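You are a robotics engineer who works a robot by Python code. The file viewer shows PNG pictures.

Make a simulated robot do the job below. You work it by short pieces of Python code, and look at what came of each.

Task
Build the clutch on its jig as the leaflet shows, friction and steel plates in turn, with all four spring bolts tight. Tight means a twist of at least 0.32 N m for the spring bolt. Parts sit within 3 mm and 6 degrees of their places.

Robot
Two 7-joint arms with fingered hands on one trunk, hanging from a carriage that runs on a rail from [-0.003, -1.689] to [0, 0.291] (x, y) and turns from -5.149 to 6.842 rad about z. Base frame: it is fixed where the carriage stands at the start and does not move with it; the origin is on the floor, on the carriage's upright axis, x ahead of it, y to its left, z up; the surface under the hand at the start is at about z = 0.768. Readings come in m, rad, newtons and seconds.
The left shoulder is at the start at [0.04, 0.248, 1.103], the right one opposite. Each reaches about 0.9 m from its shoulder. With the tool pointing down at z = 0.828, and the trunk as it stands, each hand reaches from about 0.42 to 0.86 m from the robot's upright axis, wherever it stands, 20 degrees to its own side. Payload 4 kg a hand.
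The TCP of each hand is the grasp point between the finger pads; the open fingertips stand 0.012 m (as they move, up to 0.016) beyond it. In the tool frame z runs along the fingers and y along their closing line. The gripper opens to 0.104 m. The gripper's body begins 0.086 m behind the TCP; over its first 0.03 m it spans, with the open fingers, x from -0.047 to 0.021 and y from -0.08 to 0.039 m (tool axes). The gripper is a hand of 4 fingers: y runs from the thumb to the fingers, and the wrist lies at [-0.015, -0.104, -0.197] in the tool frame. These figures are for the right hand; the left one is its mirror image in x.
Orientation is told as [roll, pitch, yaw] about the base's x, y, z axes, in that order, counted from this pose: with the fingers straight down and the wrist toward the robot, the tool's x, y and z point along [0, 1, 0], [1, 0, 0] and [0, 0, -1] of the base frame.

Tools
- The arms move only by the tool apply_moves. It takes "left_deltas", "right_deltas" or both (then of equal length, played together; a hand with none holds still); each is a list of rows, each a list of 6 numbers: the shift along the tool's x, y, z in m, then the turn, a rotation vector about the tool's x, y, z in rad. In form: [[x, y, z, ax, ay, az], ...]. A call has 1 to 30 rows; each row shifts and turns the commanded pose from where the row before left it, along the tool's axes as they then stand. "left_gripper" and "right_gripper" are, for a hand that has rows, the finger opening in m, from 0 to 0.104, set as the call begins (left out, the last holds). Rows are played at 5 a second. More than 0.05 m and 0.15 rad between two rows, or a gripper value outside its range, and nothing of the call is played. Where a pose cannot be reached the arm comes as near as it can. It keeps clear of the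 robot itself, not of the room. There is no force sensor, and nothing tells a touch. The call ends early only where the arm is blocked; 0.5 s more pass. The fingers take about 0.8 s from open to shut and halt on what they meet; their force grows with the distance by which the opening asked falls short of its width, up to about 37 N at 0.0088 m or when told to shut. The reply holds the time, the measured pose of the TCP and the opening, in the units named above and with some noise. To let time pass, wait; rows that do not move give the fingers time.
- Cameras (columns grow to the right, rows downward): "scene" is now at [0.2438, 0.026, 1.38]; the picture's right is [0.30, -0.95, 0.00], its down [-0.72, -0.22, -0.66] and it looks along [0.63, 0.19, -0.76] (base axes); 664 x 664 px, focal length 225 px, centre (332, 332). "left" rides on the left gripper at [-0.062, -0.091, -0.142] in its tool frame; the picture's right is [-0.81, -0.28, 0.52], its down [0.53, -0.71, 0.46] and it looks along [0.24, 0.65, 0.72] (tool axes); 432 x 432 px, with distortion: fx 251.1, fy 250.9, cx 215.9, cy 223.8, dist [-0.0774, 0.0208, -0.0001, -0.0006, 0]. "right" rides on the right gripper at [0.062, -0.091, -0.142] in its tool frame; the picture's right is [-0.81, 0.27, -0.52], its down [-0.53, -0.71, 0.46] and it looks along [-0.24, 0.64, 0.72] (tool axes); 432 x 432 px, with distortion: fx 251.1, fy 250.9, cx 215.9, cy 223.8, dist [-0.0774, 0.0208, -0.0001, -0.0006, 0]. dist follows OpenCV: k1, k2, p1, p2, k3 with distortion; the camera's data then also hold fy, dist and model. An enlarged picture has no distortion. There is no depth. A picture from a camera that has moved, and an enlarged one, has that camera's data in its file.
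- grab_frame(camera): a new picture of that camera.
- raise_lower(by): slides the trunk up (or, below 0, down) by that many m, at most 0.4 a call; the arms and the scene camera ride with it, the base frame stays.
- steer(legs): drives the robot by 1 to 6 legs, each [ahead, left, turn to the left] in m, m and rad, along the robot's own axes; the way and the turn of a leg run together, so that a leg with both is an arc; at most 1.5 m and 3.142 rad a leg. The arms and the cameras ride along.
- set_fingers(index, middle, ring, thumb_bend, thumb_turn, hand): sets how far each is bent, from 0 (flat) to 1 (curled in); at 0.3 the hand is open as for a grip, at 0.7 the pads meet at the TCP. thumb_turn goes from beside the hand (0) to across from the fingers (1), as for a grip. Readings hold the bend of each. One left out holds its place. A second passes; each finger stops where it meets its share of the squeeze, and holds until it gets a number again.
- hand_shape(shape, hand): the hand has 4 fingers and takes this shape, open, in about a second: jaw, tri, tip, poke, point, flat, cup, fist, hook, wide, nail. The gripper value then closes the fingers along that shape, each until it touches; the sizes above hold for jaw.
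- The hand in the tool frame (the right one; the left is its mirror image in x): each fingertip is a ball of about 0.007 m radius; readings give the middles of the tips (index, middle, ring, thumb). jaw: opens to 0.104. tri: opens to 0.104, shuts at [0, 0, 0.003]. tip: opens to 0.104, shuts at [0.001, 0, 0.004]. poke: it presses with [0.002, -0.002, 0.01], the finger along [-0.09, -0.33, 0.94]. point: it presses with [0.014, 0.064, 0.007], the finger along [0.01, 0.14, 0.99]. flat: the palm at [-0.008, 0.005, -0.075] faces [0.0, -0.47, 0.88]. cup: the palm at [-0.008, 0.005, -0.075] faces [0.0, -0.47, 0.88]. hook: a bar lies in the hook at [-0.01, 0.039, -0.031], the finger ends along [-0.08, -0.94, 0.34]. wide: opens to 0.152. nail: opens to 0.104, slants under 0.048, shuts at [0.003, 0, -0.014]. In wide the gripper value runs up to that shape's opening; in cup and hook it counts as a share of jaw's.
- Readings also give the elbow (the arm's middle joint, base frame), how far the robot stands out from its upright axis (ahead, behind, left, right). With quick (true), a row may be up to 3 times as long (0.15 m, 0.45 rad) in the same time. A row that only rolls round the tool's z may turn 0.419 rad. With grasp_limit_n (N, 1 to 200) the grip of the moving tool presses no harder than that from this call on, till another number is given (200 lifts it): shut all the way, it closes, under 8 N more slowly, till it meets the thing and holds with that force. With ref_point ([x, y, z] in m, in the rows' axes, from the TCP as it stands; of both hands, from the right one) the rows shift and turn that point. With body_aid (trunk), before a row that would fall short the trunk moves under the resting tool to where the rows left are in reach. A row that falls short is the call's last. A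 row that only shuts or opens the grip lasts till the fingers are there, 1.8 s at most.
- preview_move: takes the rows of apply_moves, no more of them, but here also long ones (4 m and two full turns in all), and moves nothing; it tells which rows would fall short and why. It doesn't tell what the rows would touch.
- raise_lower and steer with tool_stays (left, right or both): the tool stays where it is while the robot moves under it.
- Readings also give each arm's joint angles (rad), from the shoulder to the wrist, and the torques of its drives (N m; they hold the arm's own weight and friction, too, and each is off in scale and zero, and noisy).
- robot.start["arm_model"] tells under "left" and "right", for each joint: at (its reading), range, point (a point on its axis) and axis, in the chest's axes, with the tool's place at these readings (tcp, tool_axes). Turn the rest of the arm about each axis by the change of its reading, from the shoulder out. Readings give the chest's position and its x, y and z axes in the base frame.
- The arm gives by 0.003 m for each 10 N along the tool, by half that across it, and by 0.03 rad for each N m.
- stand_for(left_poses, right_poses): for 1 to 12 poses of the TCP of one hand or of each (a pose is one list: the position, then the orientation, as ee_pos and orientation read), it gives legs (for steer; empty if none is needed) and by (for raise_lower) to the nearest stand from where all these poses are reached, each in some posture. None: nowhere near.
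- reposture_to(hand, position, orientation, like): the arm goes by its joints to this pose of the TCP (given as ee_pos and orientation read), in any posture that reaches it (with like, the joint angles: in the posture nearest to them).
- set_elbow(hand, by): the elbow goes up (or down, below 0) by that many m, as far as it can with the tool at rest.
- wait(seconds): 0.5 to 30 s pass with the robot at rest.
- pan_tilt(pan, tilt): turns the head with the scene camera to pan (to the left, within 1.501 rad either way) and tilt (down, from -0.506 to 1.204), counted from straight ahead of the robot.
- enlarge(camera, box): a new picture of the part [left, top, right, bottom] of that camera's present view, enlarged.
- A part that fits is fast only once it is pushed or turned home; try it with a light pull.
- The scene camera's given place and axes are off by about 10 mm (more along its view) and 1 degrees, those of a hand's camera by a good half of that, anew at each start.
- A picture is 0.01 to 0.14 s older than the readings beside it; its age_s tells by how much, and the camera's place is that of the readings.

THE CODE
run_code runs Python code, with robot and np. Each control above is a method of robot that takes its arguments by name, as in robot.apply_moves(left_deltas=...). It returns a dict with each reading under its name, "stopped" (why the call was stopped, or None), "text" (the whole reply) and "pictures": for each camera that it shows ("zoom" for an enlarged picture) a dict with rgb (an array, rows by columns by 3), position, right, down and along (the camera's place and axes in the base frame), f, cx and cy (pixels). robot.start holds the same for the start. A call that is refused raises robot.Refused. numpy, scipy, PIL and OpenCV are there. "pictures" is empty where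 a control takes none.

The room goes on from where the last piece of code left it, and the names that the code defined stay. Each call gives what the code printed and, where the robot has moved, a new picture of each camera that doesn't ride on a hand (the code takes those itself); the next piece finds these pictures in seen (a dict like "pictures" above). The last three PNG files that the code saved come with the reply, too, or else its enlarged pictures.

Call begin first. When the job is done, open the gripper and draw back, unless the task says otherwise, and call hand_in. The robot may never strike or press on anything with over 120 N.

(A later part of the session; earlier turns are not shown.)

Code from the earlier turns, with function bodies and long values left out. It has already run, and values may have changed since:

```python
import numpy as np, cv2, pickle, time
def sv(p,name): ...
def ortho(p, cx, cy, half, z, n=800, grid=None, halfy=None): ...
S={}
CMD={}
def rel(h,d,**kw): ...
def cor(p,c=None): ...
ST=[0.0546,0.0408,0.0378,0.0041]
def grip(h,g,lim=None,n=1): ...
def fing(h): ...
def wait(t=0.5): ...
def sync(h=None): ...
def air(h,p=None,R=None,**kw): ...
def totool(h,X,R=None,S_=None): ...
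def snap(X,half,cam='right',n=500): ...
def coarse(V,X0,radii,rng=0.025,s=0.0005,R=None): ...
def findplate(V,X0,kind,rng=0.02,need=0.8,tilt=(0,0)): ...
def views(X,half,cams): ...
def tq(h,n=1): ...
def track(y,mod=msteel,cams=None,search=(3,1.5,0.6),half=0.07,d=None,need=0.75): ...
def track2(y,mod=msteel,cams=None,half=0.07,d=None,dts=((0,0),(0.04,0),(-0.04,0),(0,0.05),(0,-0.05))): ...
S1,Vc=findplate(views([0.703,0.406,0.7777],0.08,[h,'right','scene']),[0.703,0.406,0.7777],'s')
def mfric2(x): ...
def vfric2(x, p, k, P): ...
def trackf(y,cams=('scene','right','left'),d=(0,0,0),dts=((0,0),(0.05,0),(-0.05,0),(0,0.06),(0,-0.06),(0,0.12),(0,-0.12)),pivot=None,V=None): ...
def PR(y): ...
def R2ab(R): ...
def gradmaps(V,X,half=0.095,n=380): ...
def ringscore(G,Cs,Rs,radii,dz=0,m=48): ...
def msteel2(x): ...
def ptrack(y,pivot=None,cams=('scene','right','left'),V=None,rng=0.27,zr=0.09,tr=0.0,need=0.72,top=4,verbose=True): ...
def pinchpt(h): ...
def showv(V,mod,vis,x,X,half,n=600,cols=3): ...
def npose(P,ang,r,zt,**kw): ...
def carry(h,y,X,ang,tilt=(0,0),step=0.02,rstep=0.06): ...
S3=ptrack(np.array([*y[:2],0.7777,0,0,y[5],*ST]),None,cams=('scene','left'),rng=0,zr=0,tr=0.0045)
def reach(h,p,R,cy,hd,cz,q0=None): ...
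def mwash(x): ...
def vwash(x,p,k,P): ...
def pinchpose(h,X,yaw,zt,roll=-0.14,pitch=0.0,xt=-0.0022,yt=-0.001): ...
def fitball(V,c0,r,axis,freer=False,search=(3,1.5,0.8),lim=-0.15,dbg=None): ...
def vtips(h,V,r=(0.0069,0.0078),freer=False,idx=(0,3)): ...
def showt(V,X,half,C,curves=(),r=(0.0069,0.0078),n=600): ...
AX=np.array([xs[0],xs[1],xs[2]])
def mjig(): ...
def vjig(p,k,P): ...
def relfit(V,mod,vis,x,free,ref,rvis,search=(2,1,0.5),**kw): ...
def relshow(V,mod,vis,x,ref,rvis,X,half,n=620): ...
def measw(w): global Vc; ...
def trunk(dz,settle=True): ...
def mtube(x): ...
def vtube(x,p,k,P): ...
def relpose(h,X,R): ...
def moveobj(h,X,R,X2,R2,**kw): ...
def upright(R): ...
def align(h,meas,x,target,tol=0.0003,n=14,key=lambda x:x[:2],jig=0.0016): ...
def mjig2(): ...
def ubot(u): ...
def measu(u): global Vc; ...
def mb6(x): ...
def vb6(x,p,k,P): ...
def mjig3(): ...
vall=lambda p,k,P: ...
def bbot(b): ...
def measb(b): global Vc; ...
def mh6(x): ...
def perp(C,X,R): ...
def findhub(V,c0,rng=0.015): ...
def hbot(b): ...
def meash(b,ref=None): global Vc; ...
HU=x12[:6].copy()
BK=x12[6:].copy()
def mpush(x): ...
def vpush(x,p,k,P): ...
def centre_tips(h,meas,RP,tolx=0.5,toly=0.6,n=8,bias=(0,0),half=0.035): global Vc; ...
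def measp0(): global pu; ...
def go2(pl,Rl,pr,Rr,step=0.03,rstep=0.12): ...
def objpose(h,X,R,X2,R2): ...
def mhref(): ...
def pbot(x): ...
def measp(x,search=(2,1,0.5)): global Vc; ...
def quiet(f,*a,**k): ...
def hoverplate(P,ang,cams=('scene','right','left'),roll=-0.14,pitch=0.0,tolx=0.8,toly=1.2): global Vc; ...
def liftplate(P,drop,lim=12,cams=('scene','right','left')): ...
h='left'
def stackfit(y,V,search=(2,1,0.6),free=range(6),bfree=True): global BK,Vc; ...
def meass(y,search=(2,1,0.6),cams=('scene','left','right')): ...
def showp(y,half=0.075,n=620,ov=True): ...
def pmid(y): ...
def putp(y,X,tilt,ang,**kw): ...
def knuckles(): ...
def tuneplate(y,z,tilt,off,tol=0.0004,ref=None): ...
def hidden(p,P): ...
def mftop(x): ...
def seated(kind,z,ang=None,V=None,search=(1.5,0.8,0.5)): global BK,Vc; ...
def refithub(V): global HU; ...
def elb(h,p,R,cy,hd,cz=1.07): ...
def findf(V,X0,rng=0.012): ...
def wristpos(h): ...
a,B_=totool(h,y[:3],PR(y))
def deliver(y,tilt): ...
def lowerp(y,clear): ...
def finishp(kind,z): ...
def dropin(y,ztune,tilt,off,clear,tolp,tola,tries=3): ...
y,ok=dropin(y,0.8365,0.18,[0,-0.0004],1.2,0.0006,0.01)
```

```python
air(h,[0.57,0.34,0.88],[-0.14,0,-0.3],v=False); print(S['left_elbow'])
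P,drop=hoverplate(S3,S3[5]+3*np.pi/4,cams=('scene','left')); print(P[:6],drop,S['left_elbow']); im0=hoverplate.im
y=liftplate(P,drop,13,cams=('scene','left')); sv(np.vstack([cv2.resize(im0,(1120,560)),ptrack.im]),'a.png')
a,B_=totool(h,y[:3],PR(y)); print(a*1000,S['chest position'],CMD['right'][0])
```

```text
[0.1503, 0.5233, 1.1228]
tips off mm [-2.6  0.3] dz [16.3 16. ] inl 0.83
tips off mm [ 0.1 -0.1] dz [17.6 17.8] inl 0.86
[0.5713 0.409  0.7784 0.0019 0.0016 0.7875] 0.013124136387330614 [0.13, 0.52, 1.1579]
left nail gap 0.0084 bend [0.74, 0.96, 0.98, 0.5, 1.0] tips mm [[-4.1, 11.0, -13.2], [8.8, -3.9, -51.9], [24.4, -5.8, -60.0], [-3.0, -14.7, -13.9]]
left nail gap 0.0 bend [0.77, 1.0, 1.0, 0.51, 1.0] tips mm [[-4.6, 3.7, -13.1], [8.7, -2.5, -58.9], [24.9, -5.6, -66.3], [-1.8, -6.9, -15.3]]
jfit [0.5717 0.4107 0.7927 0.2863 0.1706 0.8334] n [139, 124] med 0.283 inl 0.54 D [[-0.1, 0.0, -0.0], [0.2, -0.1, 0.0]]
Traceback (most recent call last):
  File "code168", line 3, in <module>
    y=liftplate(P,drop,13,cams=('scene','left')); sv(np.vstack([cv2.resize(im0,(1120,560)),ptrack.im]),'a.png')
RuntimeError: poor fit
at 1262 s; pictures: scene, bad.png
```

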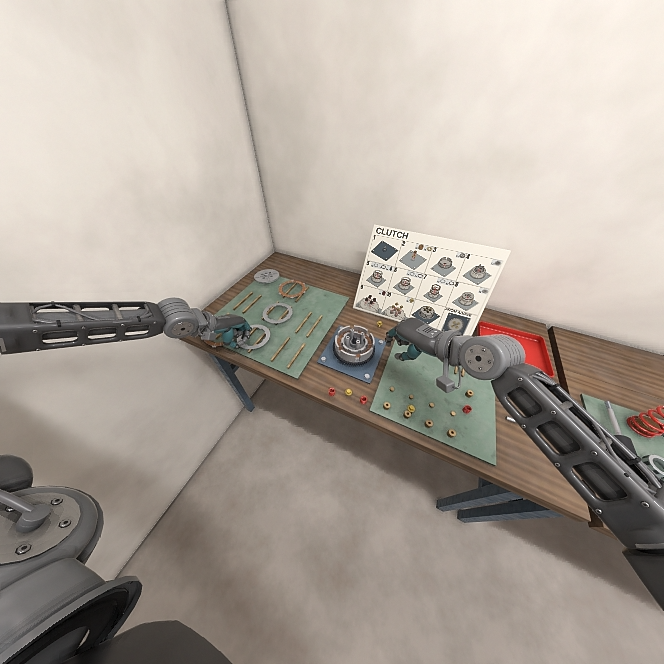

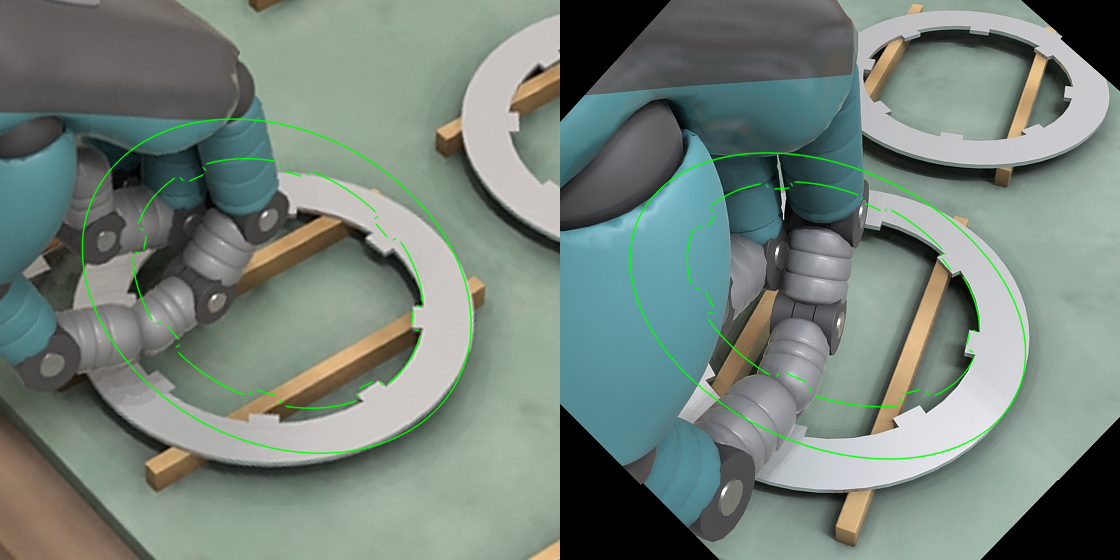

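```python
sync(); grip(h,0.029,200); rel(h,[0,0,0.02],v=False); trunk(-0.018); wait()
V=views(S3[:3],0.075,['scene','left'])
c=coarse(V,[*S3[:2],0.7778],ST[:2],0.012); S3=ptrack(np.array([*c,0,0,S3[5],*ST]),None,V=V,rng=0.03,zr=0.0)
P,drop=hoverplate(S3,S3[5]+3*np.pi/4,cams=('scene','left')); print(P[:6],drop); im0=hoverplate.im
y=liftplate(P,drop+0.0013,13,cams=('scene','left')); sv(np.vstack([cv2.resize(im0,(1120,560)),ptrack.im]),'a.png')
a,B_=totool(h,y[:3],PR(y)); print(a*1000,S['chest position'],CMD['right'][0])
```

```text
jfit [ 0.5721  0.4137  0.7778 -0.0003  0.0006  0.8537] n [254, 195] med 0.087 inl 0.86 D [[0.1, -0.2, -0.1], [-0.4, 0.8, 0.6]]
tips off mm [-2.8 -0.9] dz [17.9 17.6] inl 0.84
tips off mm [0.5 0.3] dz [19.1 19.2] inl 0.86
[0.5719 0.4137 0.7778 0.0014 0.002  0.8534] 0.014550579560730297
left nail gap 0.0097 bend [0.74, 0.96, 0.98, 0.5, 1.0] tips mm [[-2.6, 11.0, -13.6], [9.6, -3.7, -51.6], [24.9, -5.9, -60.8], [-3.2, -13.9, -14.3]]
left nail gap 0.0084 bend [0.74, 0.96, 0.98, 0.5, 1.0] tips mm [[-3.2, 10.1, -13.0], [9.6, -3.7, -51.6], [24.9, -5.9, -60.8], [-2.1, -14.5, -14.9]]
jfit [ 0.5712  0.4135  0.7941 -0.009   0.0677  0.8642] n [213, 182] med 0.098 inl 0.86 D [[0.2, -0.2, -0.1], [-0.8, 0.6, 0.3]]
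[-2.8765 43.9163 -4.9597] [-0.0008, -0.0279, 1.0715] [ 0.6157 -0.028   0.8906]
at 1278 s; pictures: scene, a.png
```

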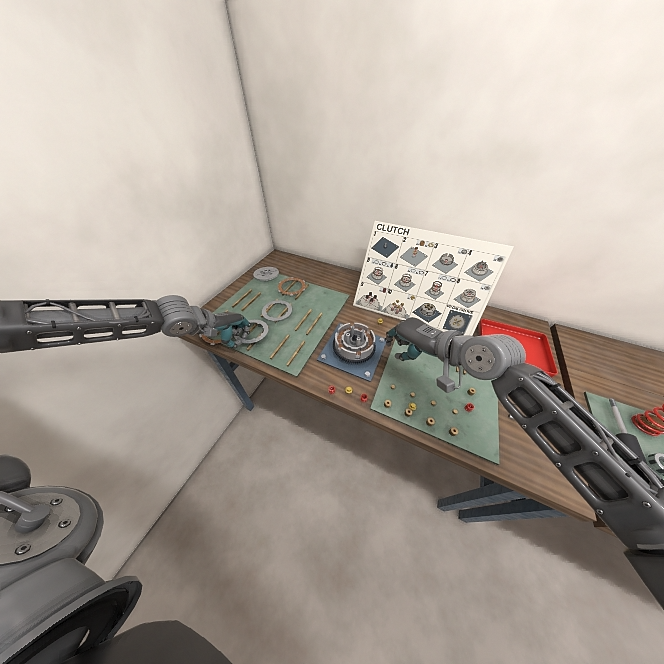

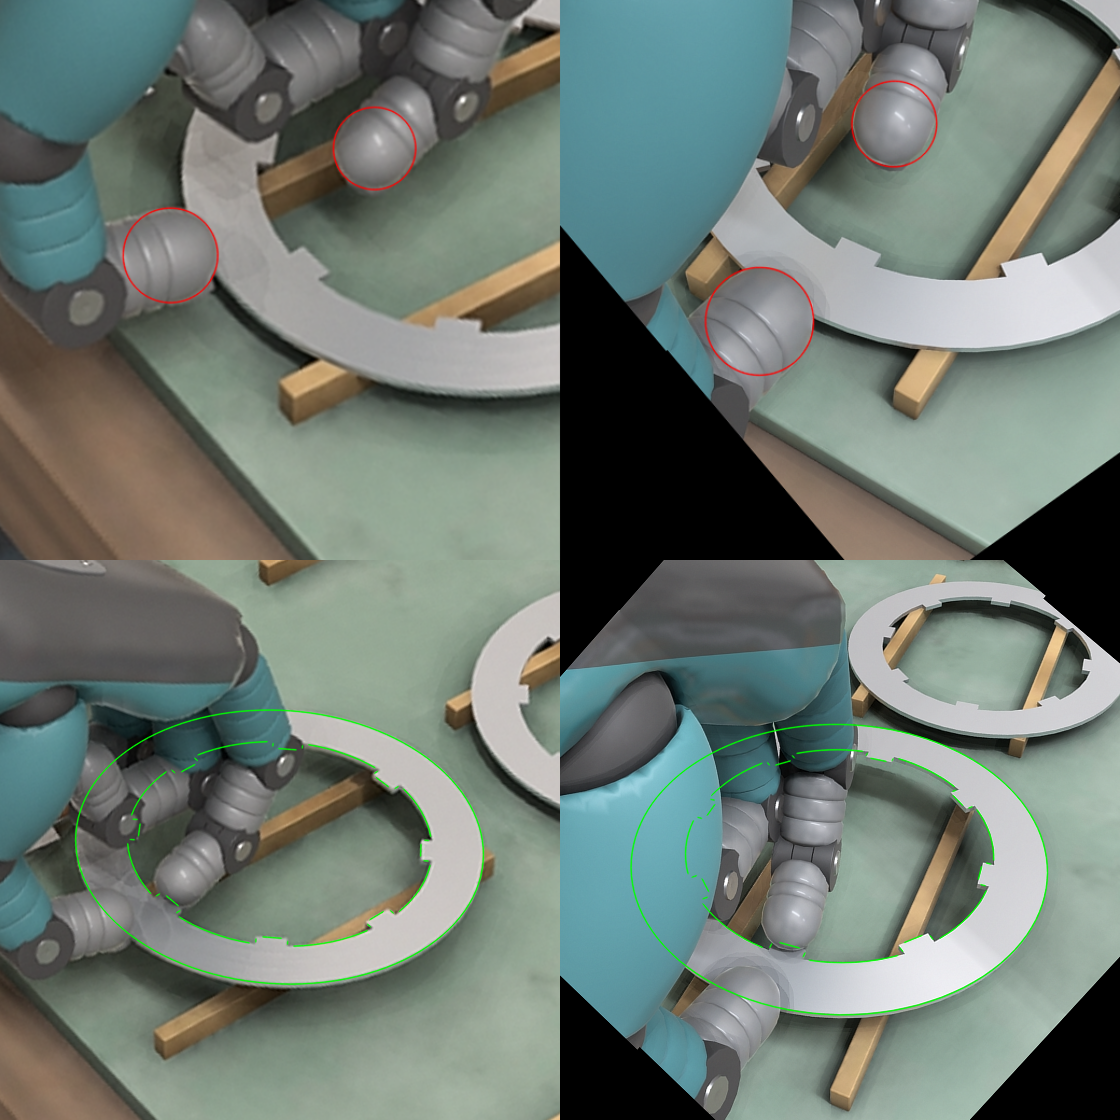

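```python
y=deliver(y,0.10)
y,ok=dropin(y,0.838,0.105,[0,0.0001],3.0,0.0005,0.009)
if ok: f=finishp('s',0.8106)
```

```text
left nail gap 0.0082 bend [0.74, 0.96, 0.98, 0.5, 1.0] tips mm [[-3.2, 10.1, -13.0], [9.6, -3.7, -51.6], [24.9, -5.9, -60.8], [-2.1, -14.5, -14.9]]
jfit [ 0.6632  0.0861  0.8544  0.0786  0.007  -1.6221] n [255, 249, 178] med 0.072 inl 0.90 D [[0.1, 0.0, 0.1], [-0.0, 0.9, 0.1], [-0.5, -1.0, -0.4]]
plate-hub mm [-1.83 -3.28] -basket [-2.02 -2.75] z 0.8542 tilt [0.079 0.007] dang -0.008 bk ang 30.5 inl 0.88
hub [-0.    0.02] ang -0.0412 inl 0.85
plate-hub mm [-1.82 -3.31] -basket [-2.02 -2.75] z 0.8542 tilt [0.079 0.007] dang -0.010 bk ang 30.5 inl 0.88
plate-hub mm [0.1  0.84] -basket [-0.14  1.34] z 0.8382 tilt [0.104 0.   ] dang -0.001 bk ang 30.5 inl 0.82
plate-hub mm [0.1  0.72] -basket [-0.12  1.25] z 0.8401 tilt [ 0.104 -0.001] dang -0.001 bk ang 30.5 inl 0.85
plate-hub mm [-0.15 -0.22] -basket [-0.39  0.27] z 0.8383 tilt [ 0.104 -0.   ] dang -0.002 bk ang 30.4 inl 0.82
plate-hub mm [-0.27 -0.29] -basket [-0.49  0.23] z 0.8392 tilt [ 0.104 -0.   ] dang -0.001 bk ang 30.5 inl 0.83
plate-hub mm [-0.37 -0.3 ] -basket [-0.62  0.2 ] z 0.8388 tilt [ 0.104 -0.   ] dang -0.001 bk ang 30.4 inl 0.83
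plate-hub mm [-0.12 -0.43] -basket [-0.33  0.05] z 0.8420 tilt [0.072 0.007] dang -0.015 bk ang 30.5 inl 0.72
plate-hub mm [1.68 0.29] -basket [1.52 0.8 ] z 0.8413 tilt [0.042 0.002] dang 0.038 bk ang 30.5 inl 0.85
plate-hub mm [1.13 1.06] -basket [0.94 1.52] z 0.8428 tilt [0.042 0.002] dang 0.039 bk ang 30.5 inl 0.85
plate-hub mm [1.   1.07] -basket [0.82 1.58] z 0.8415 tilt [0.043 0.002] dang 0.039 bk ang 30.5 inl 0.84
plate-hub mm [0.75 0.42] -basket [0.51 0.91] z 0.8428 tilt [0.043 0.002] dang 0.039 bk ang 30.5 inl 0.85
plate-hub mm [0.67 0.45] -basket [0.47 0.94] z 0.8411 tilt [0.043 0.002] dang 0.038 bk ang 30.4 inl 0.85
aligned after 10 e mm [0.67 0.35]
plate-hub mm [-0.39  0.49] -basket [-0.57  0.94] z 0.8352 tilt [0.026 0.003] dang 0.010 bk ang 30.4 inl 0.82
[ 1.9  2.5 12.5]
plate-hub mm [-0.5   0.51] -basket [-0.71  0.99] z 0.8380 tilt [0.025 0.002] dang 0.009 bk ang 30.4 inl 0.82
plate-hub mm [0.28 0.14] -basket [0.05 0.68] z 0.8377 tilt [ 0.105 -0.004] dang -0.003 bk ang 30.4 inl 0.83
aligned after 0 e mm [0.28 0.04]
plate-hub mm [0.19 0.28] -basket [-0.05  0.81] z 0.8363 tilt [ 0.104 -0.003] dang -0.003 bk ang 30.4 inl 0.83
[ 5.9  3.4 17.9]
left nail gap 0.0216 bend [0.72, 0.93, 0.95, 0.5, 1.0] tips mm [[-1.3, 18.7, -14.0], [8.9, -4.1, -48.2], [25.5, -6.8, -55.2], [-1.8, -19.4, -16.0]]
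seated? z 0.8108 off [-0.29  0.5 ] tilt [-0.001 -0.001] n 347 inl 0.97 bk ang 30.4
hub [0.01 0.02] ang -0.0418 inl 0.91
at 1311 s; pictures: scene, b.png, a.png
```

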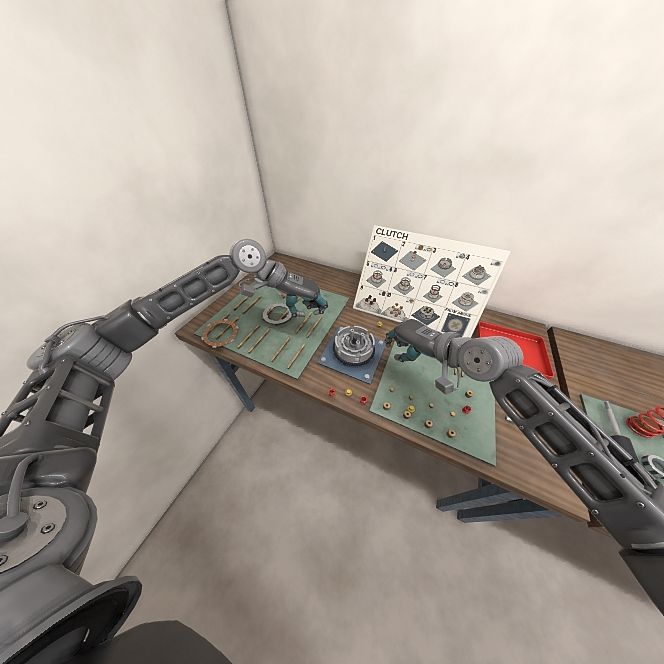

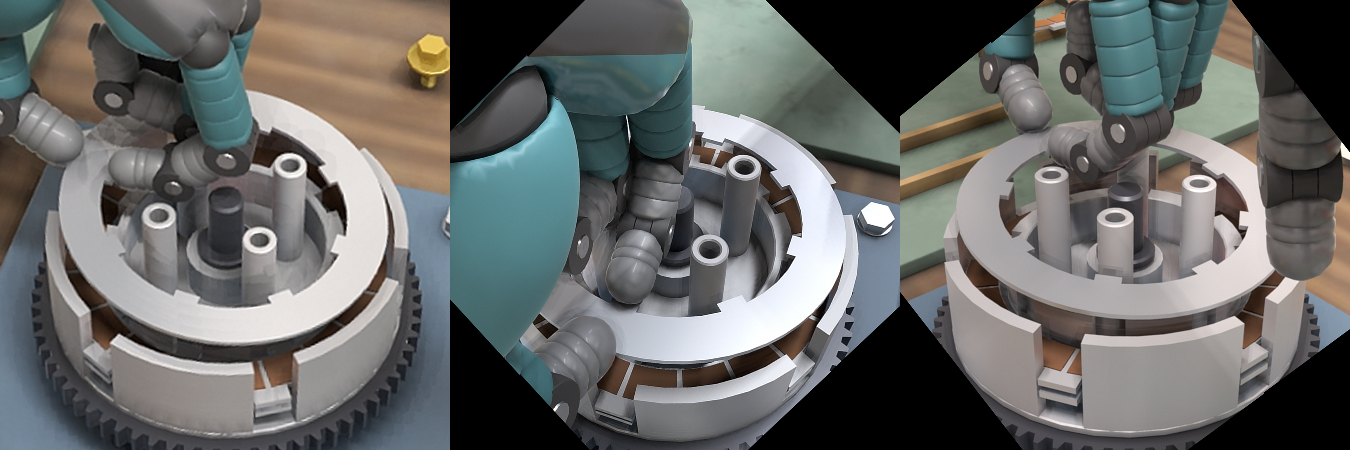

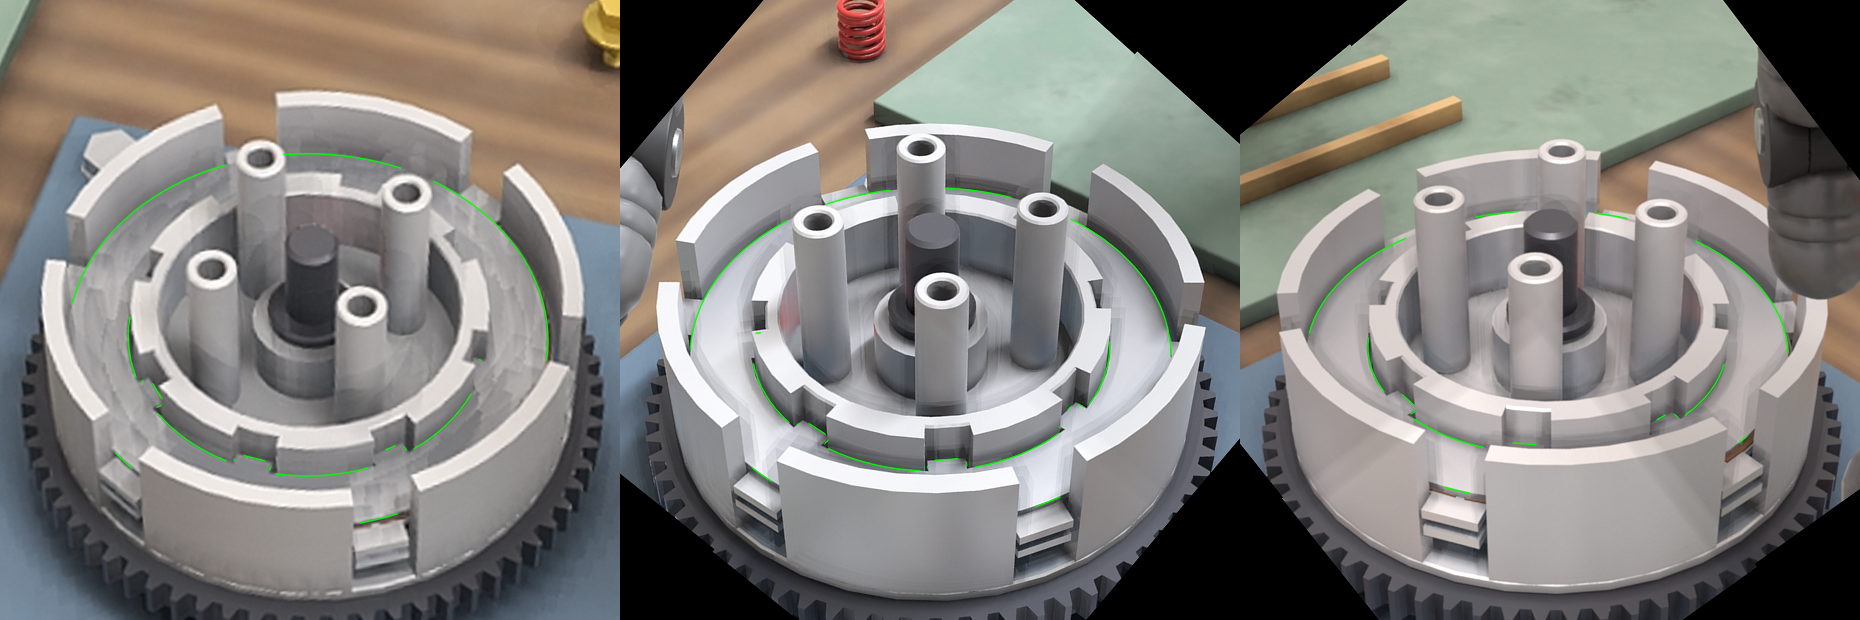

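```python
trunk(-0.02)
air(h,[0.70,0.33,0.88],[-0.05,0,-0.3],v=False); air(h,[0.77,0.42,0.84],[-0.1,-0.05,0.1]); wait(); print(S['left_elbow'],S['left_joint angles'])
V=views([0.85,0.433,0.779],0.075,['scene','left'])
F4=findf(V,[0.85,0.433,0.779]); sv(findf.im,'a.png'); print(np.degrees(F4[5]))
sv(ortho(cor(V[1]),0.85,0.433,0.075,0.776,n=750,grid=0.01),'b.png')
```

```text
left p [0.7705 0.42   0.8399] o [-0.104 -0.048  0.102] err mm [ 0.5  0.  -0.1] rad [-0.004  0.002  0.002] gap 0.0214
[0.3024, 0.4414, 0.9886] [0.969, 1.08, -0.707, 1.091, 1.138, -1.018, 0.222]
[ 0.8499  0.433   0.7791  0.0006 -0.0005  0.5373] 0.9281437125748503
30.783374465626967
at 1316 s; pictures: scene, a.png, b.png
```

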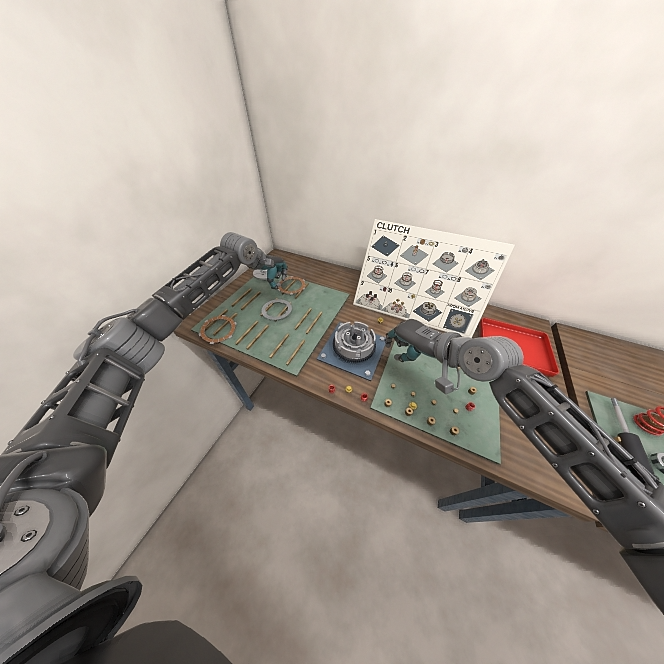

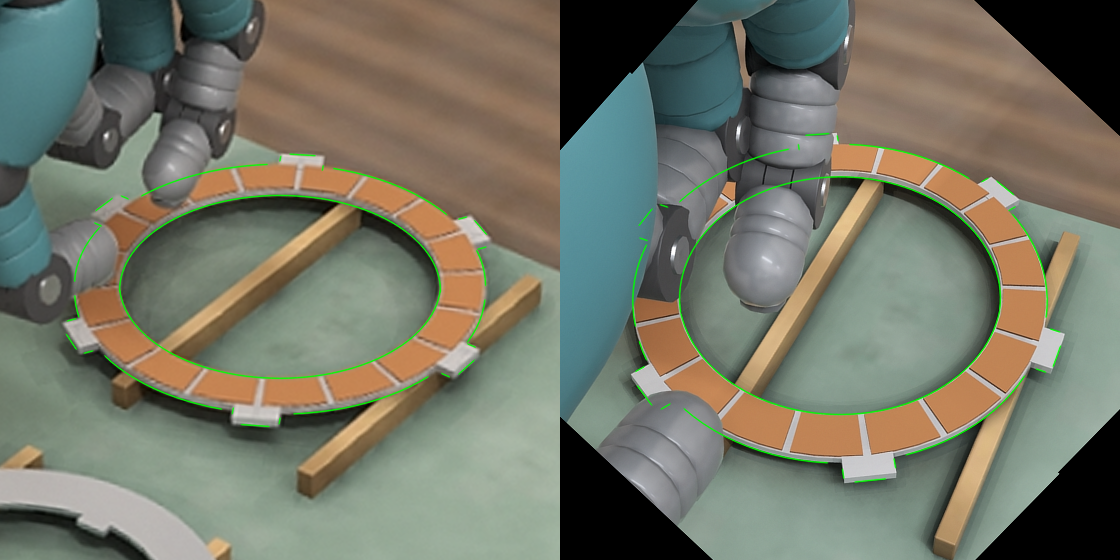

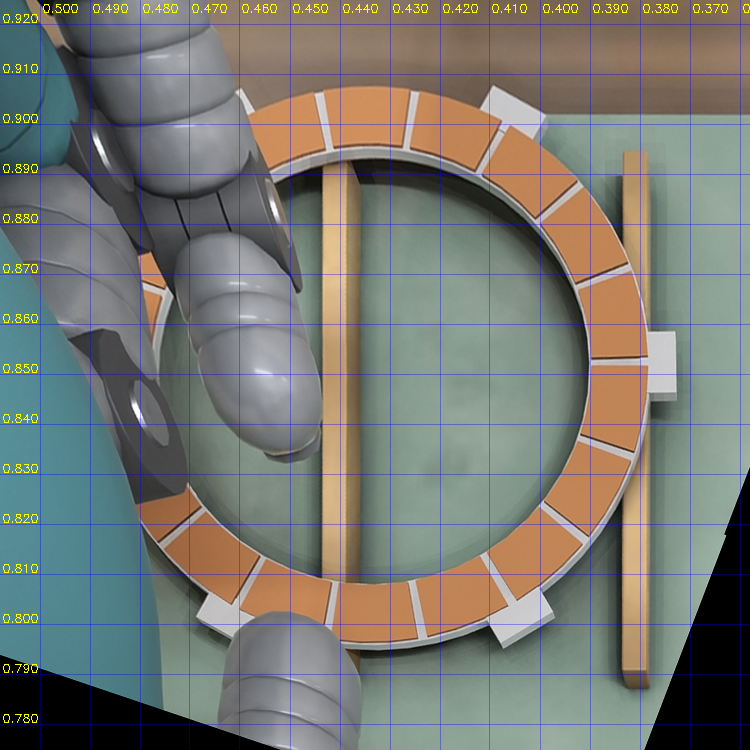

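```python
P,drop=hoverplate(F4,F4[5]+np.pi,cams=('scene','left'),pitch=0.05); print(P[:6],drop,S['left_joint angles']); im0=hoverplate.im
y=liftplate(P,drop,12,cams=('scene','left')); sv(np.vstack([cv2.resize(im0,(1120,560)),ptrack.im]),'a.png')
a,B_=totool(h,y[:3],PR(y)); print(a*1000,S['chest position'],CMD['right'][0])
```

```text
tips off mm [-2.1  1.3] dz [10.  15.8] inl 0.85
tips off mm [ 0.1 -0.1] dz [13.4 16.8] inl 0.81
[0.8504 0.4329 0.7787 0.0002 0.0004 0.5371] 0.011590779870347793 [1.103, 0.878, -0.859, 0.836, 0.871, -1.061, 0.709]
left nail gap 0.0084 bend [0.74, 1.0, 1.0, 0.5, 1.0] tips mm [[-4.2, 10.4, -12.8], [8.0, -2.1, -57.7], [26.0, -4.0, -64.3], [-3.1, -15.0, -14.4]]
left nail gap 0.0077 bend [0.74, 1.0, 1.0, 0.5, 1.0] tips mm [[-4.2, 10.4, -12.8], [8.0, -2.1, -57.7], [26.0, -4.0, -64.3], [-1.6, -15.0, -14.2]]
jfit [ 0.8496  0.4291  0.802   0.0263 -0.0481  0.4867] n [214, 187] med 0.111 inl 0.78 D [[0.1, -0.2, 0.1], [-0.5, 0.9, -0.2]]
[ -6.5262  50.7235 -13.9565] [-0.0011, -0.0278, 1.0723] [ 0.6165 -0.0282  0.8913]
at 1328 s; pictures: scene, a.png
```

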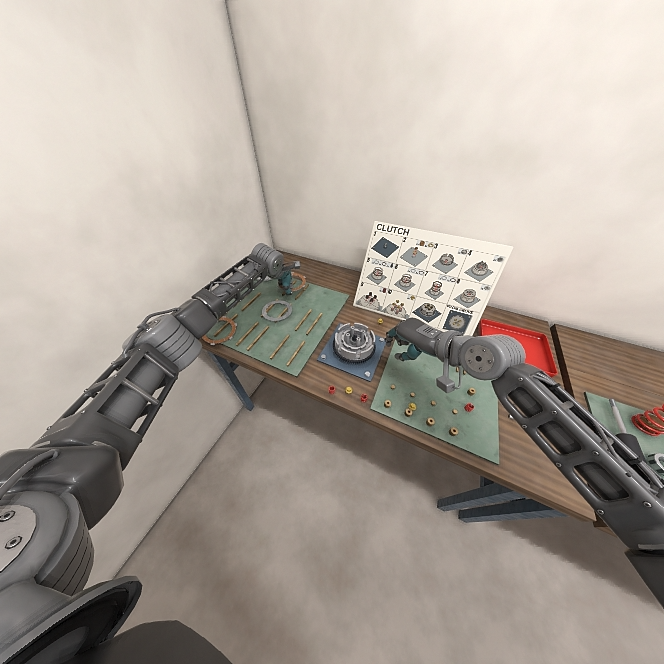

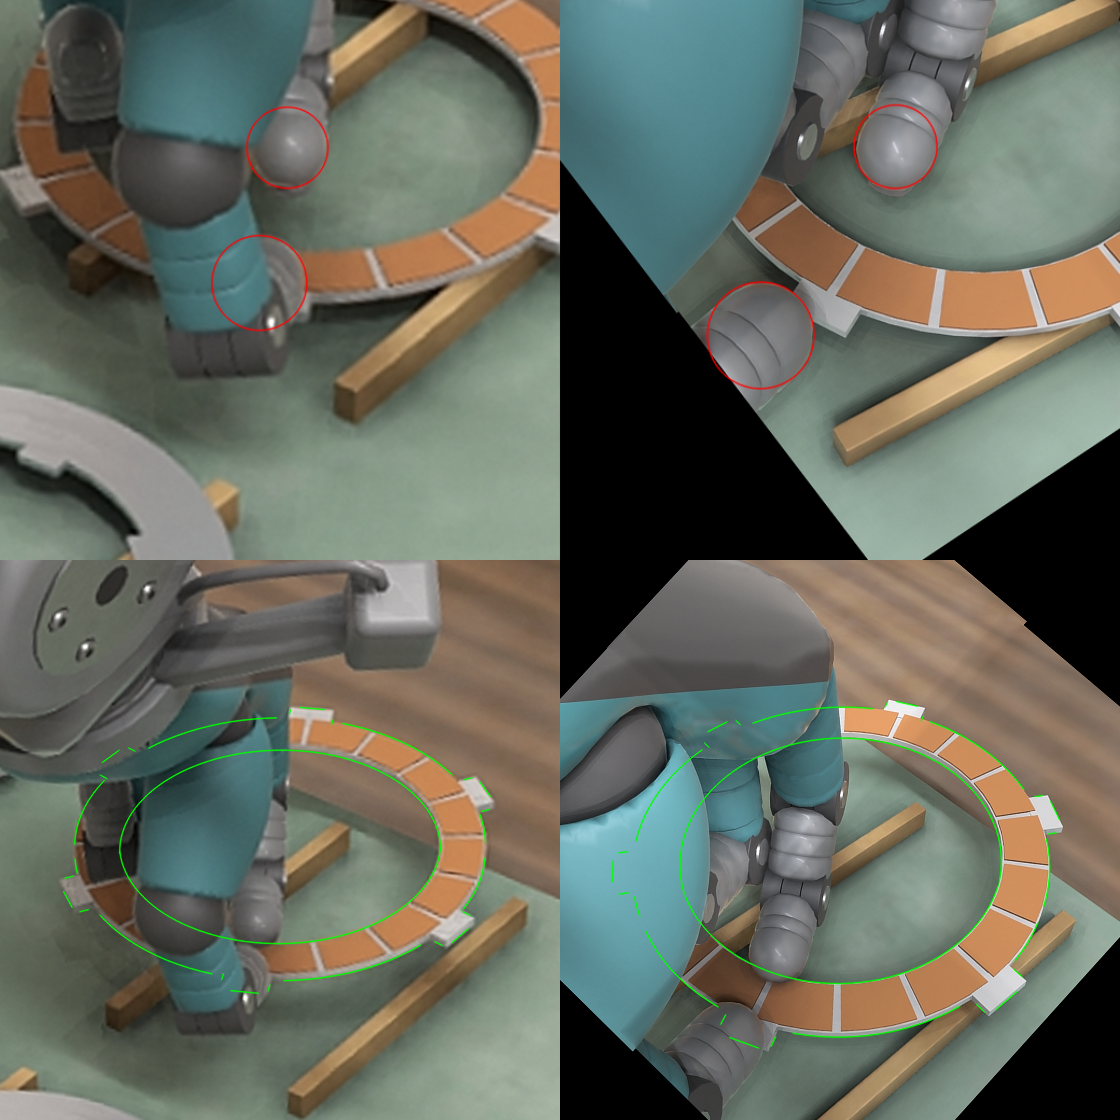

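```python
y=deliver(y,0.18)
y=tuneplate(y,0.843,0.18,np.array([0,-0.0004]),tol=0.0008)
y,ok=dropin(y,0.839,0.18,[0,-0.0004],1.5,0.0006,0.01)
if ok: f=finishp('f',0.8134)
```

```text
left nail gap 0.0082 bend [0.74, 1.0, 1.0, 0.5, 1.0] tips mm [[-5.0, 11.0, -12.4], [8.0, -2.1, -57.7], [26.0, -4.0, -64.3], [-4.0, -14.0, -14.6]]
jfit [ 0.6646  0.0884  0.8525  0.1624  0.0327 -1.5765] n [241, 243, 180] med 0.100 inl 0.80 D [[0.2, -0.3, 0.1], [-0.5, 0.6, -0.5], [-0.4, 0.4, 0.2]]
plate-hub mm [-1.02 -0.7 ] -basket [-1.26 -0.13] z 0.8529 tilt [0.161 0.034] dang -0.012 bk ang 30.4 inl 0.83
hub [0.02 0.02] ang -0.0400 inl 0.85
plate-hub mm [-1.02 -0.73] -basket [-1.26 -0.12] z 0.8529 tilt [0.162 0.034] dang -0.012 bk ang 30.4 inl 0.83
plate-hub mm [ 0.98 -0.89] -basket [ 0.83 -0.36] z 0.8424 tilt [ 0.194 -0.006] dang 0.013 bk ang 30.4 inl 0.75
plate-hub mm [ 0.91 -0.6 ] -basket [ 0.71 -0.09] z 0.8445 tilt [0.213 0.038] dang 0.012 bk ang 30.4 inl 0.75
plate-hub mm [0.02 0.68] -basket [-0.18  1.21] z 0.8438 tilt [0.171 0.026] dang 0.018 bk ang 30.4 inl 0.73
plate-hub mm [ 0.2  -1.34] -basket [-0.01 -0.81] z 0.8461 tilt [0.142 0.034] dang 0.014 bk ang 30.4 inl 0.73
aligned after 1 e mm [-0.01 -0.41]
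plate-hub mm [ 0.6  -1.58] -basket [ 0.43 -1.06] z 0.8384 tilt [0.149 0.006] dang -0.031 bk ang 30.4 inl 0.70
plate-hub mm [ 0.1  -0.79] -basket [-0.04 -0.25] z 0.8410 tilt [0.124 0.002] dang 0.006 bk ang 30.4 inl 0.70
plate-hub mm [ 0.45 -1.17] -basket [ 0.3  -0.66] z 0.8386 tilt [0.177 0.012] dang 0.002 bk ang 30.4 inl 0.72
plate-hub mm [-0.11 -0.88] -basket [-0.14 -0.46] z 0.8391 tilt [ 0.192 -0.005] dang 0.008 bk ang 30.0 inl 0.71
aligned after 1 e mm [-0.26  0.02]
plate-hub mm [-0.64 -1.42] -basket [-0.65 -1.13] z 0.8322 tilt [ 0.199 -0.019] dang 0.008 bk ang 29.3 inl 0.72
[ 2.7 -0.8 18.2]
plate-hub mm [-0.83 -1.82] -basket [-0.81 -1.54] z 0.8382 tilt [ 0.228 -0.052] dang 0.005 bk ang 29.2 inl 0.75
plate-hub mm [-0.91  0.14] -basket [-0.79  0.63] z 0.8378 tilt [ 0.236 -0.019] dang -0.003 bk ang 29.0 inl 0.73
plate-hub mm [-0.94 -0.81] -basket [-0.82 -0.33] z 0.8399 tilt [ 0.207 -0.005] dang -0.023 bk ang 28.9 inl 0.77
plate-hub mm [ 0.24 -0.61] -basket [ 0.27 -0.17] z 0.8392 tilt [ 0.172 -0.   ] dang 0.005 bk ang 28.8 inl 0.78
plate-hub mm [ 1.32 -1.19] -basket [ 1.4  -0.73] z 0.8392 tilt [0.186 0.039] dang 0.007 bk ang 28.9 inl 0.70
plate-hub mm [ 0.04 -0.84] -basket [ 0.11 -0.37] z 0.8367 tilt [0.212 0.049] dang 0.006 bk ang 28.9 inl 0.69
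aligned after 2 e mm [ 0.07 -0.  ]
plate-hub mm [ 0.16 -0.44] -basket [0.28 0.01] z 0.8291 tilt [0.225 0.05 ] dang 0.010 bk ang 28.9 inl 0.69
[ 2.2  2.3 16. ]
left nail gap 0.0224 bend [0.72, 0.92, 0.95, 0.5, 1.0] tips mm [[-3.0, 18.4, -12.8], [9.0, -3.9, -45.6], [24.7, -6.8, -55.7], [-1.6, -18.7, -13.7]]
seated? z 0.8135 off [-0.14 -0.21] tilt [-0.    -0.002] n 434 inl 0.81 bk ang 28.9
hub [0.03 0.03] ang -0.0503 inl 0.91
at 1364 s; pictures: scene, b.png, a.png
```

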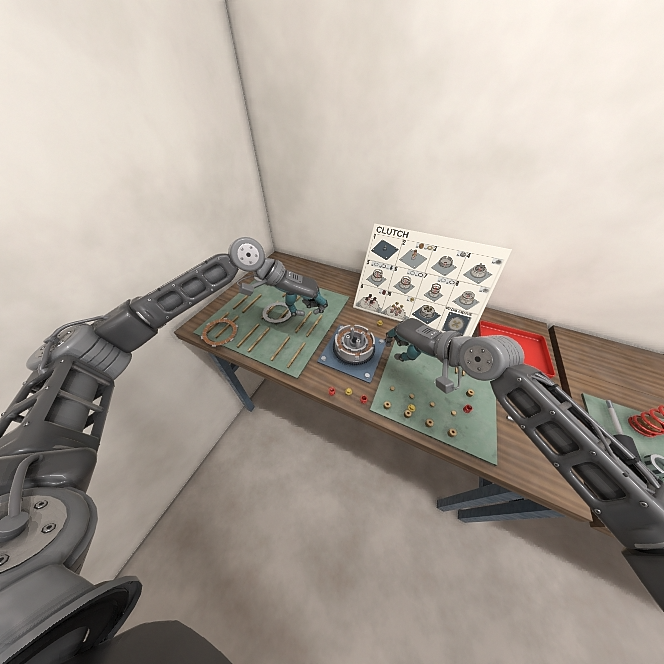

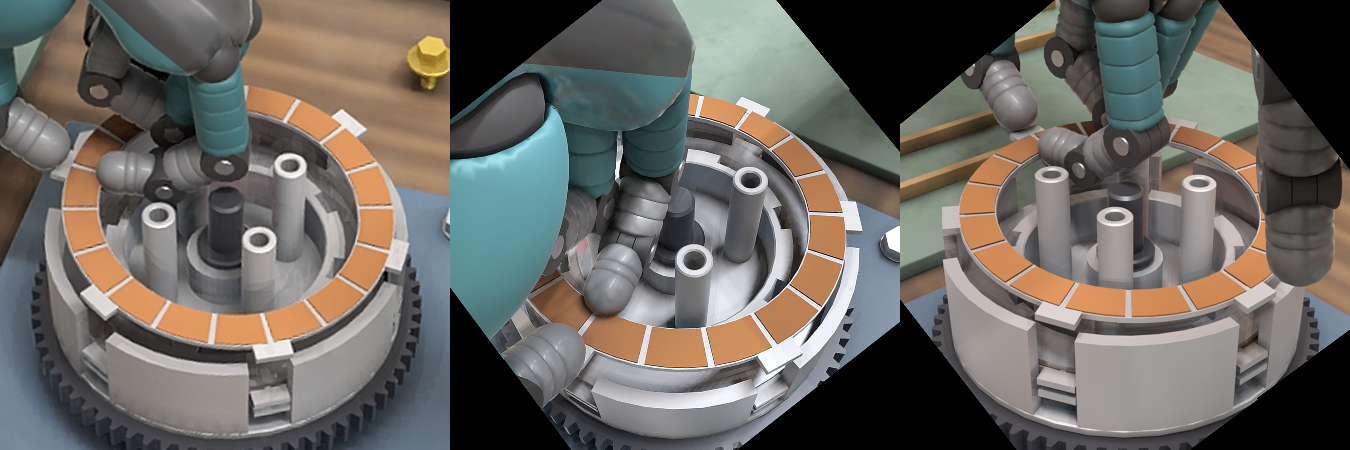

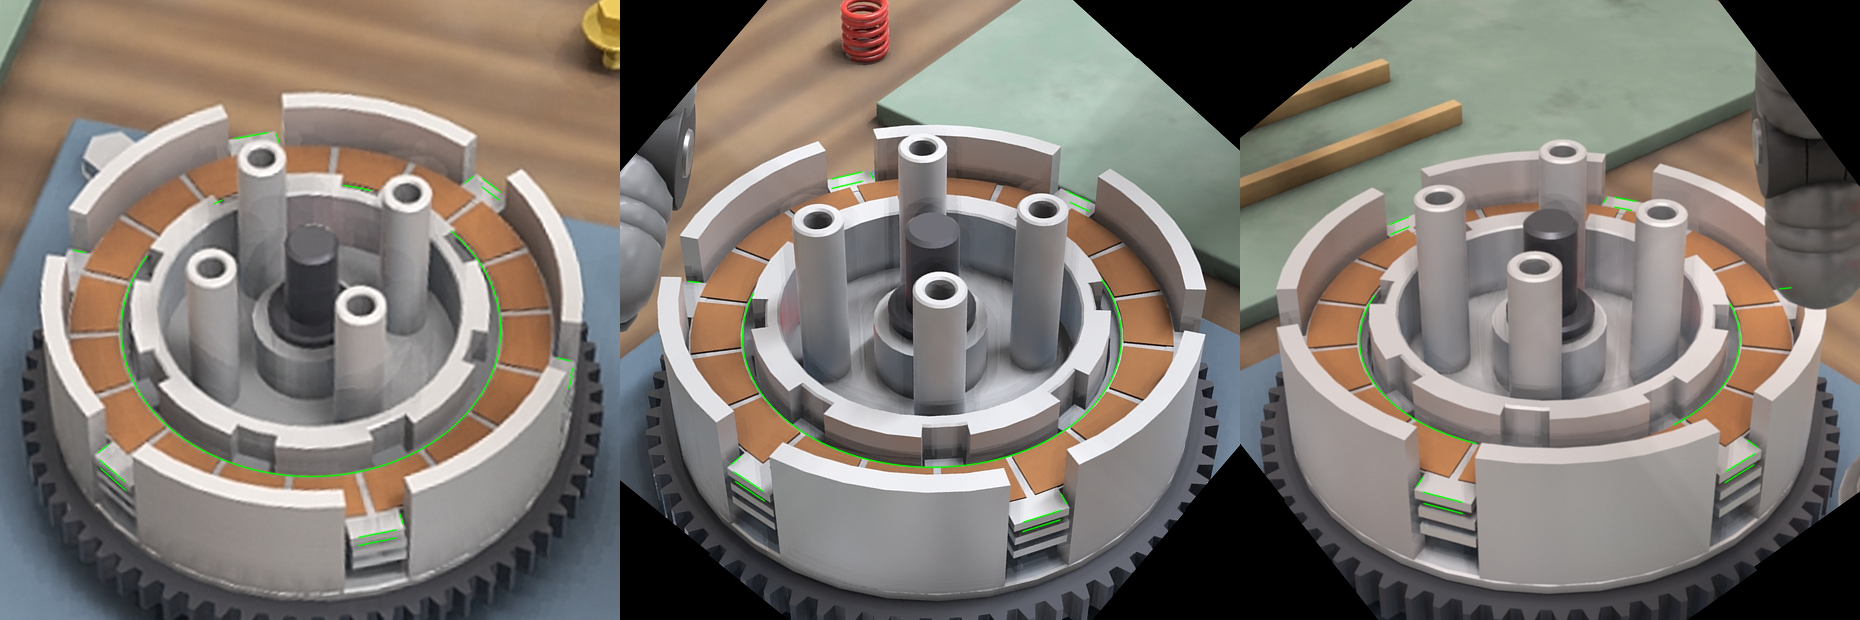

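```python
code='''
def meass(y,search=(2,1,0.6),cams=('scene','left','right')):
    V=views([AX[0],AX[1],(y[2]+0.825)/2],0.07,cams)
    z=quiet(ptrack,y,pinchpt('left'),V=V,rng=0.09,zr=0.03,need=0,top=3)
    return stackfit(z,V,(1.5,0.8,0.5))
'''
open('lib31.py','w').write(code); exec(code)
trunk(-0.02)
air(h,[0.64,0.34,0.88],[-0.14,0,-0.3],v=False); print(S['left_elbow'])
P,drop=hoverplate(S1,S1[5]+np.pi,cams=('scene','left')); print(P[:6],drop,S['left_elbow']); im0=hoverplate.im
y=liftplate(P,drop+0.0013+max(0,P[2]-0.7778),13,cams=('scene','left')); sv(np.vstack([cv2.resize(im0,(1120,560)),ptrack.im]),'a.png')
a,B_=totool(h,y[:3],PR(y)); print(a*1000,S['chest position'],CMD['right'][0])
```

```text
[0.2112, 0.5073, 1.0428]
tips off mm [-1.2  0.2] dz [16.1 15.4] inl 0.86
tips off mm [-0.4 -0.2] dz [18.1 17.5] inl 0.84
[0.703  0.4053 0.7787 0.0005 0.0021 0.0901] 0.013198232353539167 [0.2113, 0.5093, 1.0336]
left nail gap 0.0096 bend [0.74, 0.96, 0.98, 0.5, 1.0] tips mm [[-4.6, 10.1, -13.0], [8.7, -3.7, -52.7], [25.5, -7.3, -59.5], [-2.8, -14.2, -14.9]]
left nail gap 0.0074 bend [0.74, 0.96, 0.98, 0.5, 1.0] tips mm [[-2.7, 10.2, -13.5], [8.7, -3.7, -52.7], [25.5, -7.3, -59.5], [-2.8, -14.2, -14.9]]
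jfit [ 0.7018  0.4059  0.794  -0.0464  0.0811  0.1296] n [181, 171] med 0.242 inl 0.58 D [[0.1, 0.0, 0.1], [-0.2, -0.0, -0.2]]
Traceback (most recent call last):
  File "code174", line 11, in <module>
    y=liftplate(P,drop+0.0013+max(0,P[2]-0.7778),13,cams=('scene','left')); sv(np.vstack([cv2.resize(im0,(1120,560)),ptrack.im]),'a.png')
RuntimeError: poor fit
at 1379 s; pictures: scene, bad.png
```

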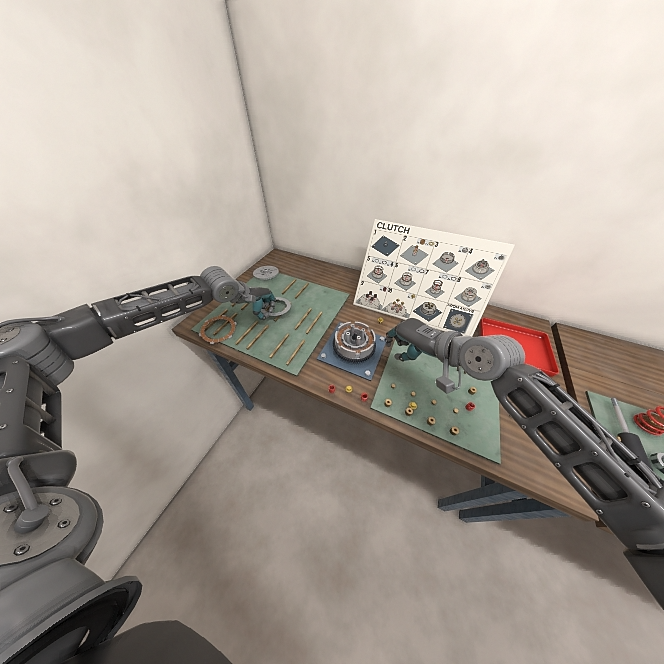

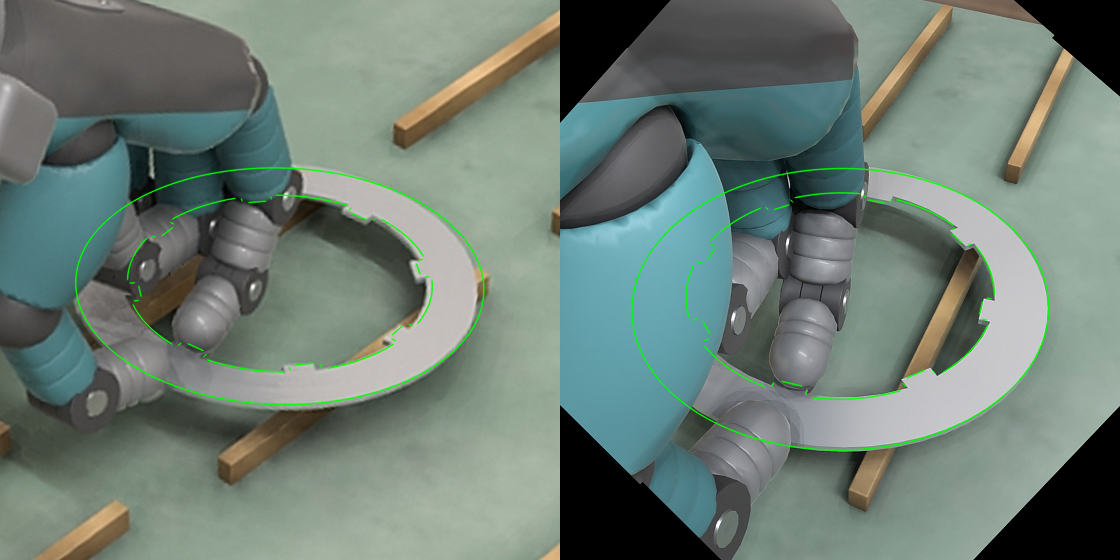

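```python
wait(1.0); fing(h)
y=P.copy(); y[2]+=0.02
y=ptrack(y,pinchpt(h),cams=('scene','left'),rng=0.18)
y=deliver(y,0.10)
y,ok=dropin(y,0.838,0.105,[0,0.0001],3.0,0.0005,0.009)
if ok: f=finishp('s',0.8153)
```

```text
left nail gap 0.0074 bend [0.74, 0.96, 0.98, 0.5, 1.0] tips mm [[-2.7, 10.2, -13.5], [8.7, -3.7, -52.7], [25.5, -7.3, -59.5], [-2.8, -14.2, -14.9]]
jfit [ 0.6992  0.4056  0.7968 -0.0125  0.0922  0.1315] n [213, 158] med 0.135 inl 0.76 D [[0.1, 0.0, 0.2], [-0.6, -0.2, -0.7]]
left nail gap 0.0082 bend [0.74, 0.96, 0.98, 0.5, 1.0] tips mm [[-3.1, 10.2, -13.7], [8.7, -3.7, -52.7], [25.5, -7.3, -59.5], [-2.8, -14.2, -14.9]]
jfit [ 0.6658  0.0857  0.854   0.0253  0.0039 -1.6168] n [251, 198, 162] med 0.096 inl 0.84 D [[0.2, -0.1, 0.0], [-0.7, 0.8, 0.1], [-0.3, -0.5, -0.2]]
plate-hub mm [ 0.61 -3.61] -basket [ 0.74 -3.15] z 0.8538 tilt [0.021 0.004] dang 0.001 bk ang 28.9 inl 0.88
hub [-0.01  0.  ] ang -0.0500 inl 0.86
plate-hub mm [ 0.64 -3.62] -basket [ 0.74 -3.15] z 0.8538 tilt [0.021 0.004] dang 0.001 bk ang 28.9 inl 0.88
plate-hub mm [ 0.12 -0.99] -basket [ 0.18 -0.55] z 0.8381 tilt [ 0.104 -0.003] dang 0.000 bk ang 28.9 inl 0.86
plate-hub mm [0.23 0.78] -basket [0.34 1.29] z 0.8393 tilt [ 0.103 -0.003] dang -0.001 bk ang 28.9 inl 0.87
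plate-hub mm [-0.36  0.38] -basket [-0.26  0.91] z 0.8375 tilt [ 0.102 -0.003] dang -0.001 bk ang 28.8 inl 0.86
plate-hub mm [ 0.16 -0.56] -basket [ 0.26 -0.11] z 0.8394 tilt [ 0.103 -0.003] dang 0.000 bk ang 28.9 inl 0.87
plate-hub mm [0.74 1.03] -basket [0.89 1.44] z 0.8379 tilt [ 0.104 -0.004] dang -0.001 bk ang 28.8 inl 0.79
plate-hub mm [0.42 0.7 ] -basket [0.51 1.21] z 0.8392 tilt [ 0.102 -0.003] dang -0.001 bk ang 28.9 inl 0.86
plate-hub mm [-0.12 -0.03] -basket [-0.01  0.44] z 0.8381 tilt [ 0.103 -0.003] dang 0.000 bk ang 28.9 inl 0.87
aligned after 6 e mm [-0.12 -0.13]
plate-hub mm [-0.21  0.03] -basket [-0.13  0.48] z 0.8334 tilt [ 0.103 -0.003] dang -0.000 bk ang 28.9 inl 0.86
[ 2.6  2.6 13.8]
left nail gap 0.0219 bend [0.72, 0.93, 0.95, 0.5, 1.0] tips mm [[-2.3, 18.1, -12.4], [9.2, -3.9, -48.4], [24.8, -7.1, -56.1], [-1.0, -18.7, -15.1]]
seated? z 0.8154 off [-0.1  0.2] tilt [-0.    -0.001] n 398 inl 0.96 bk ang 28.9
hub [0.02 0.02] ang -0.0505 inl 0.90
at 1405 s; pictures: scene, b.png, a.png
```

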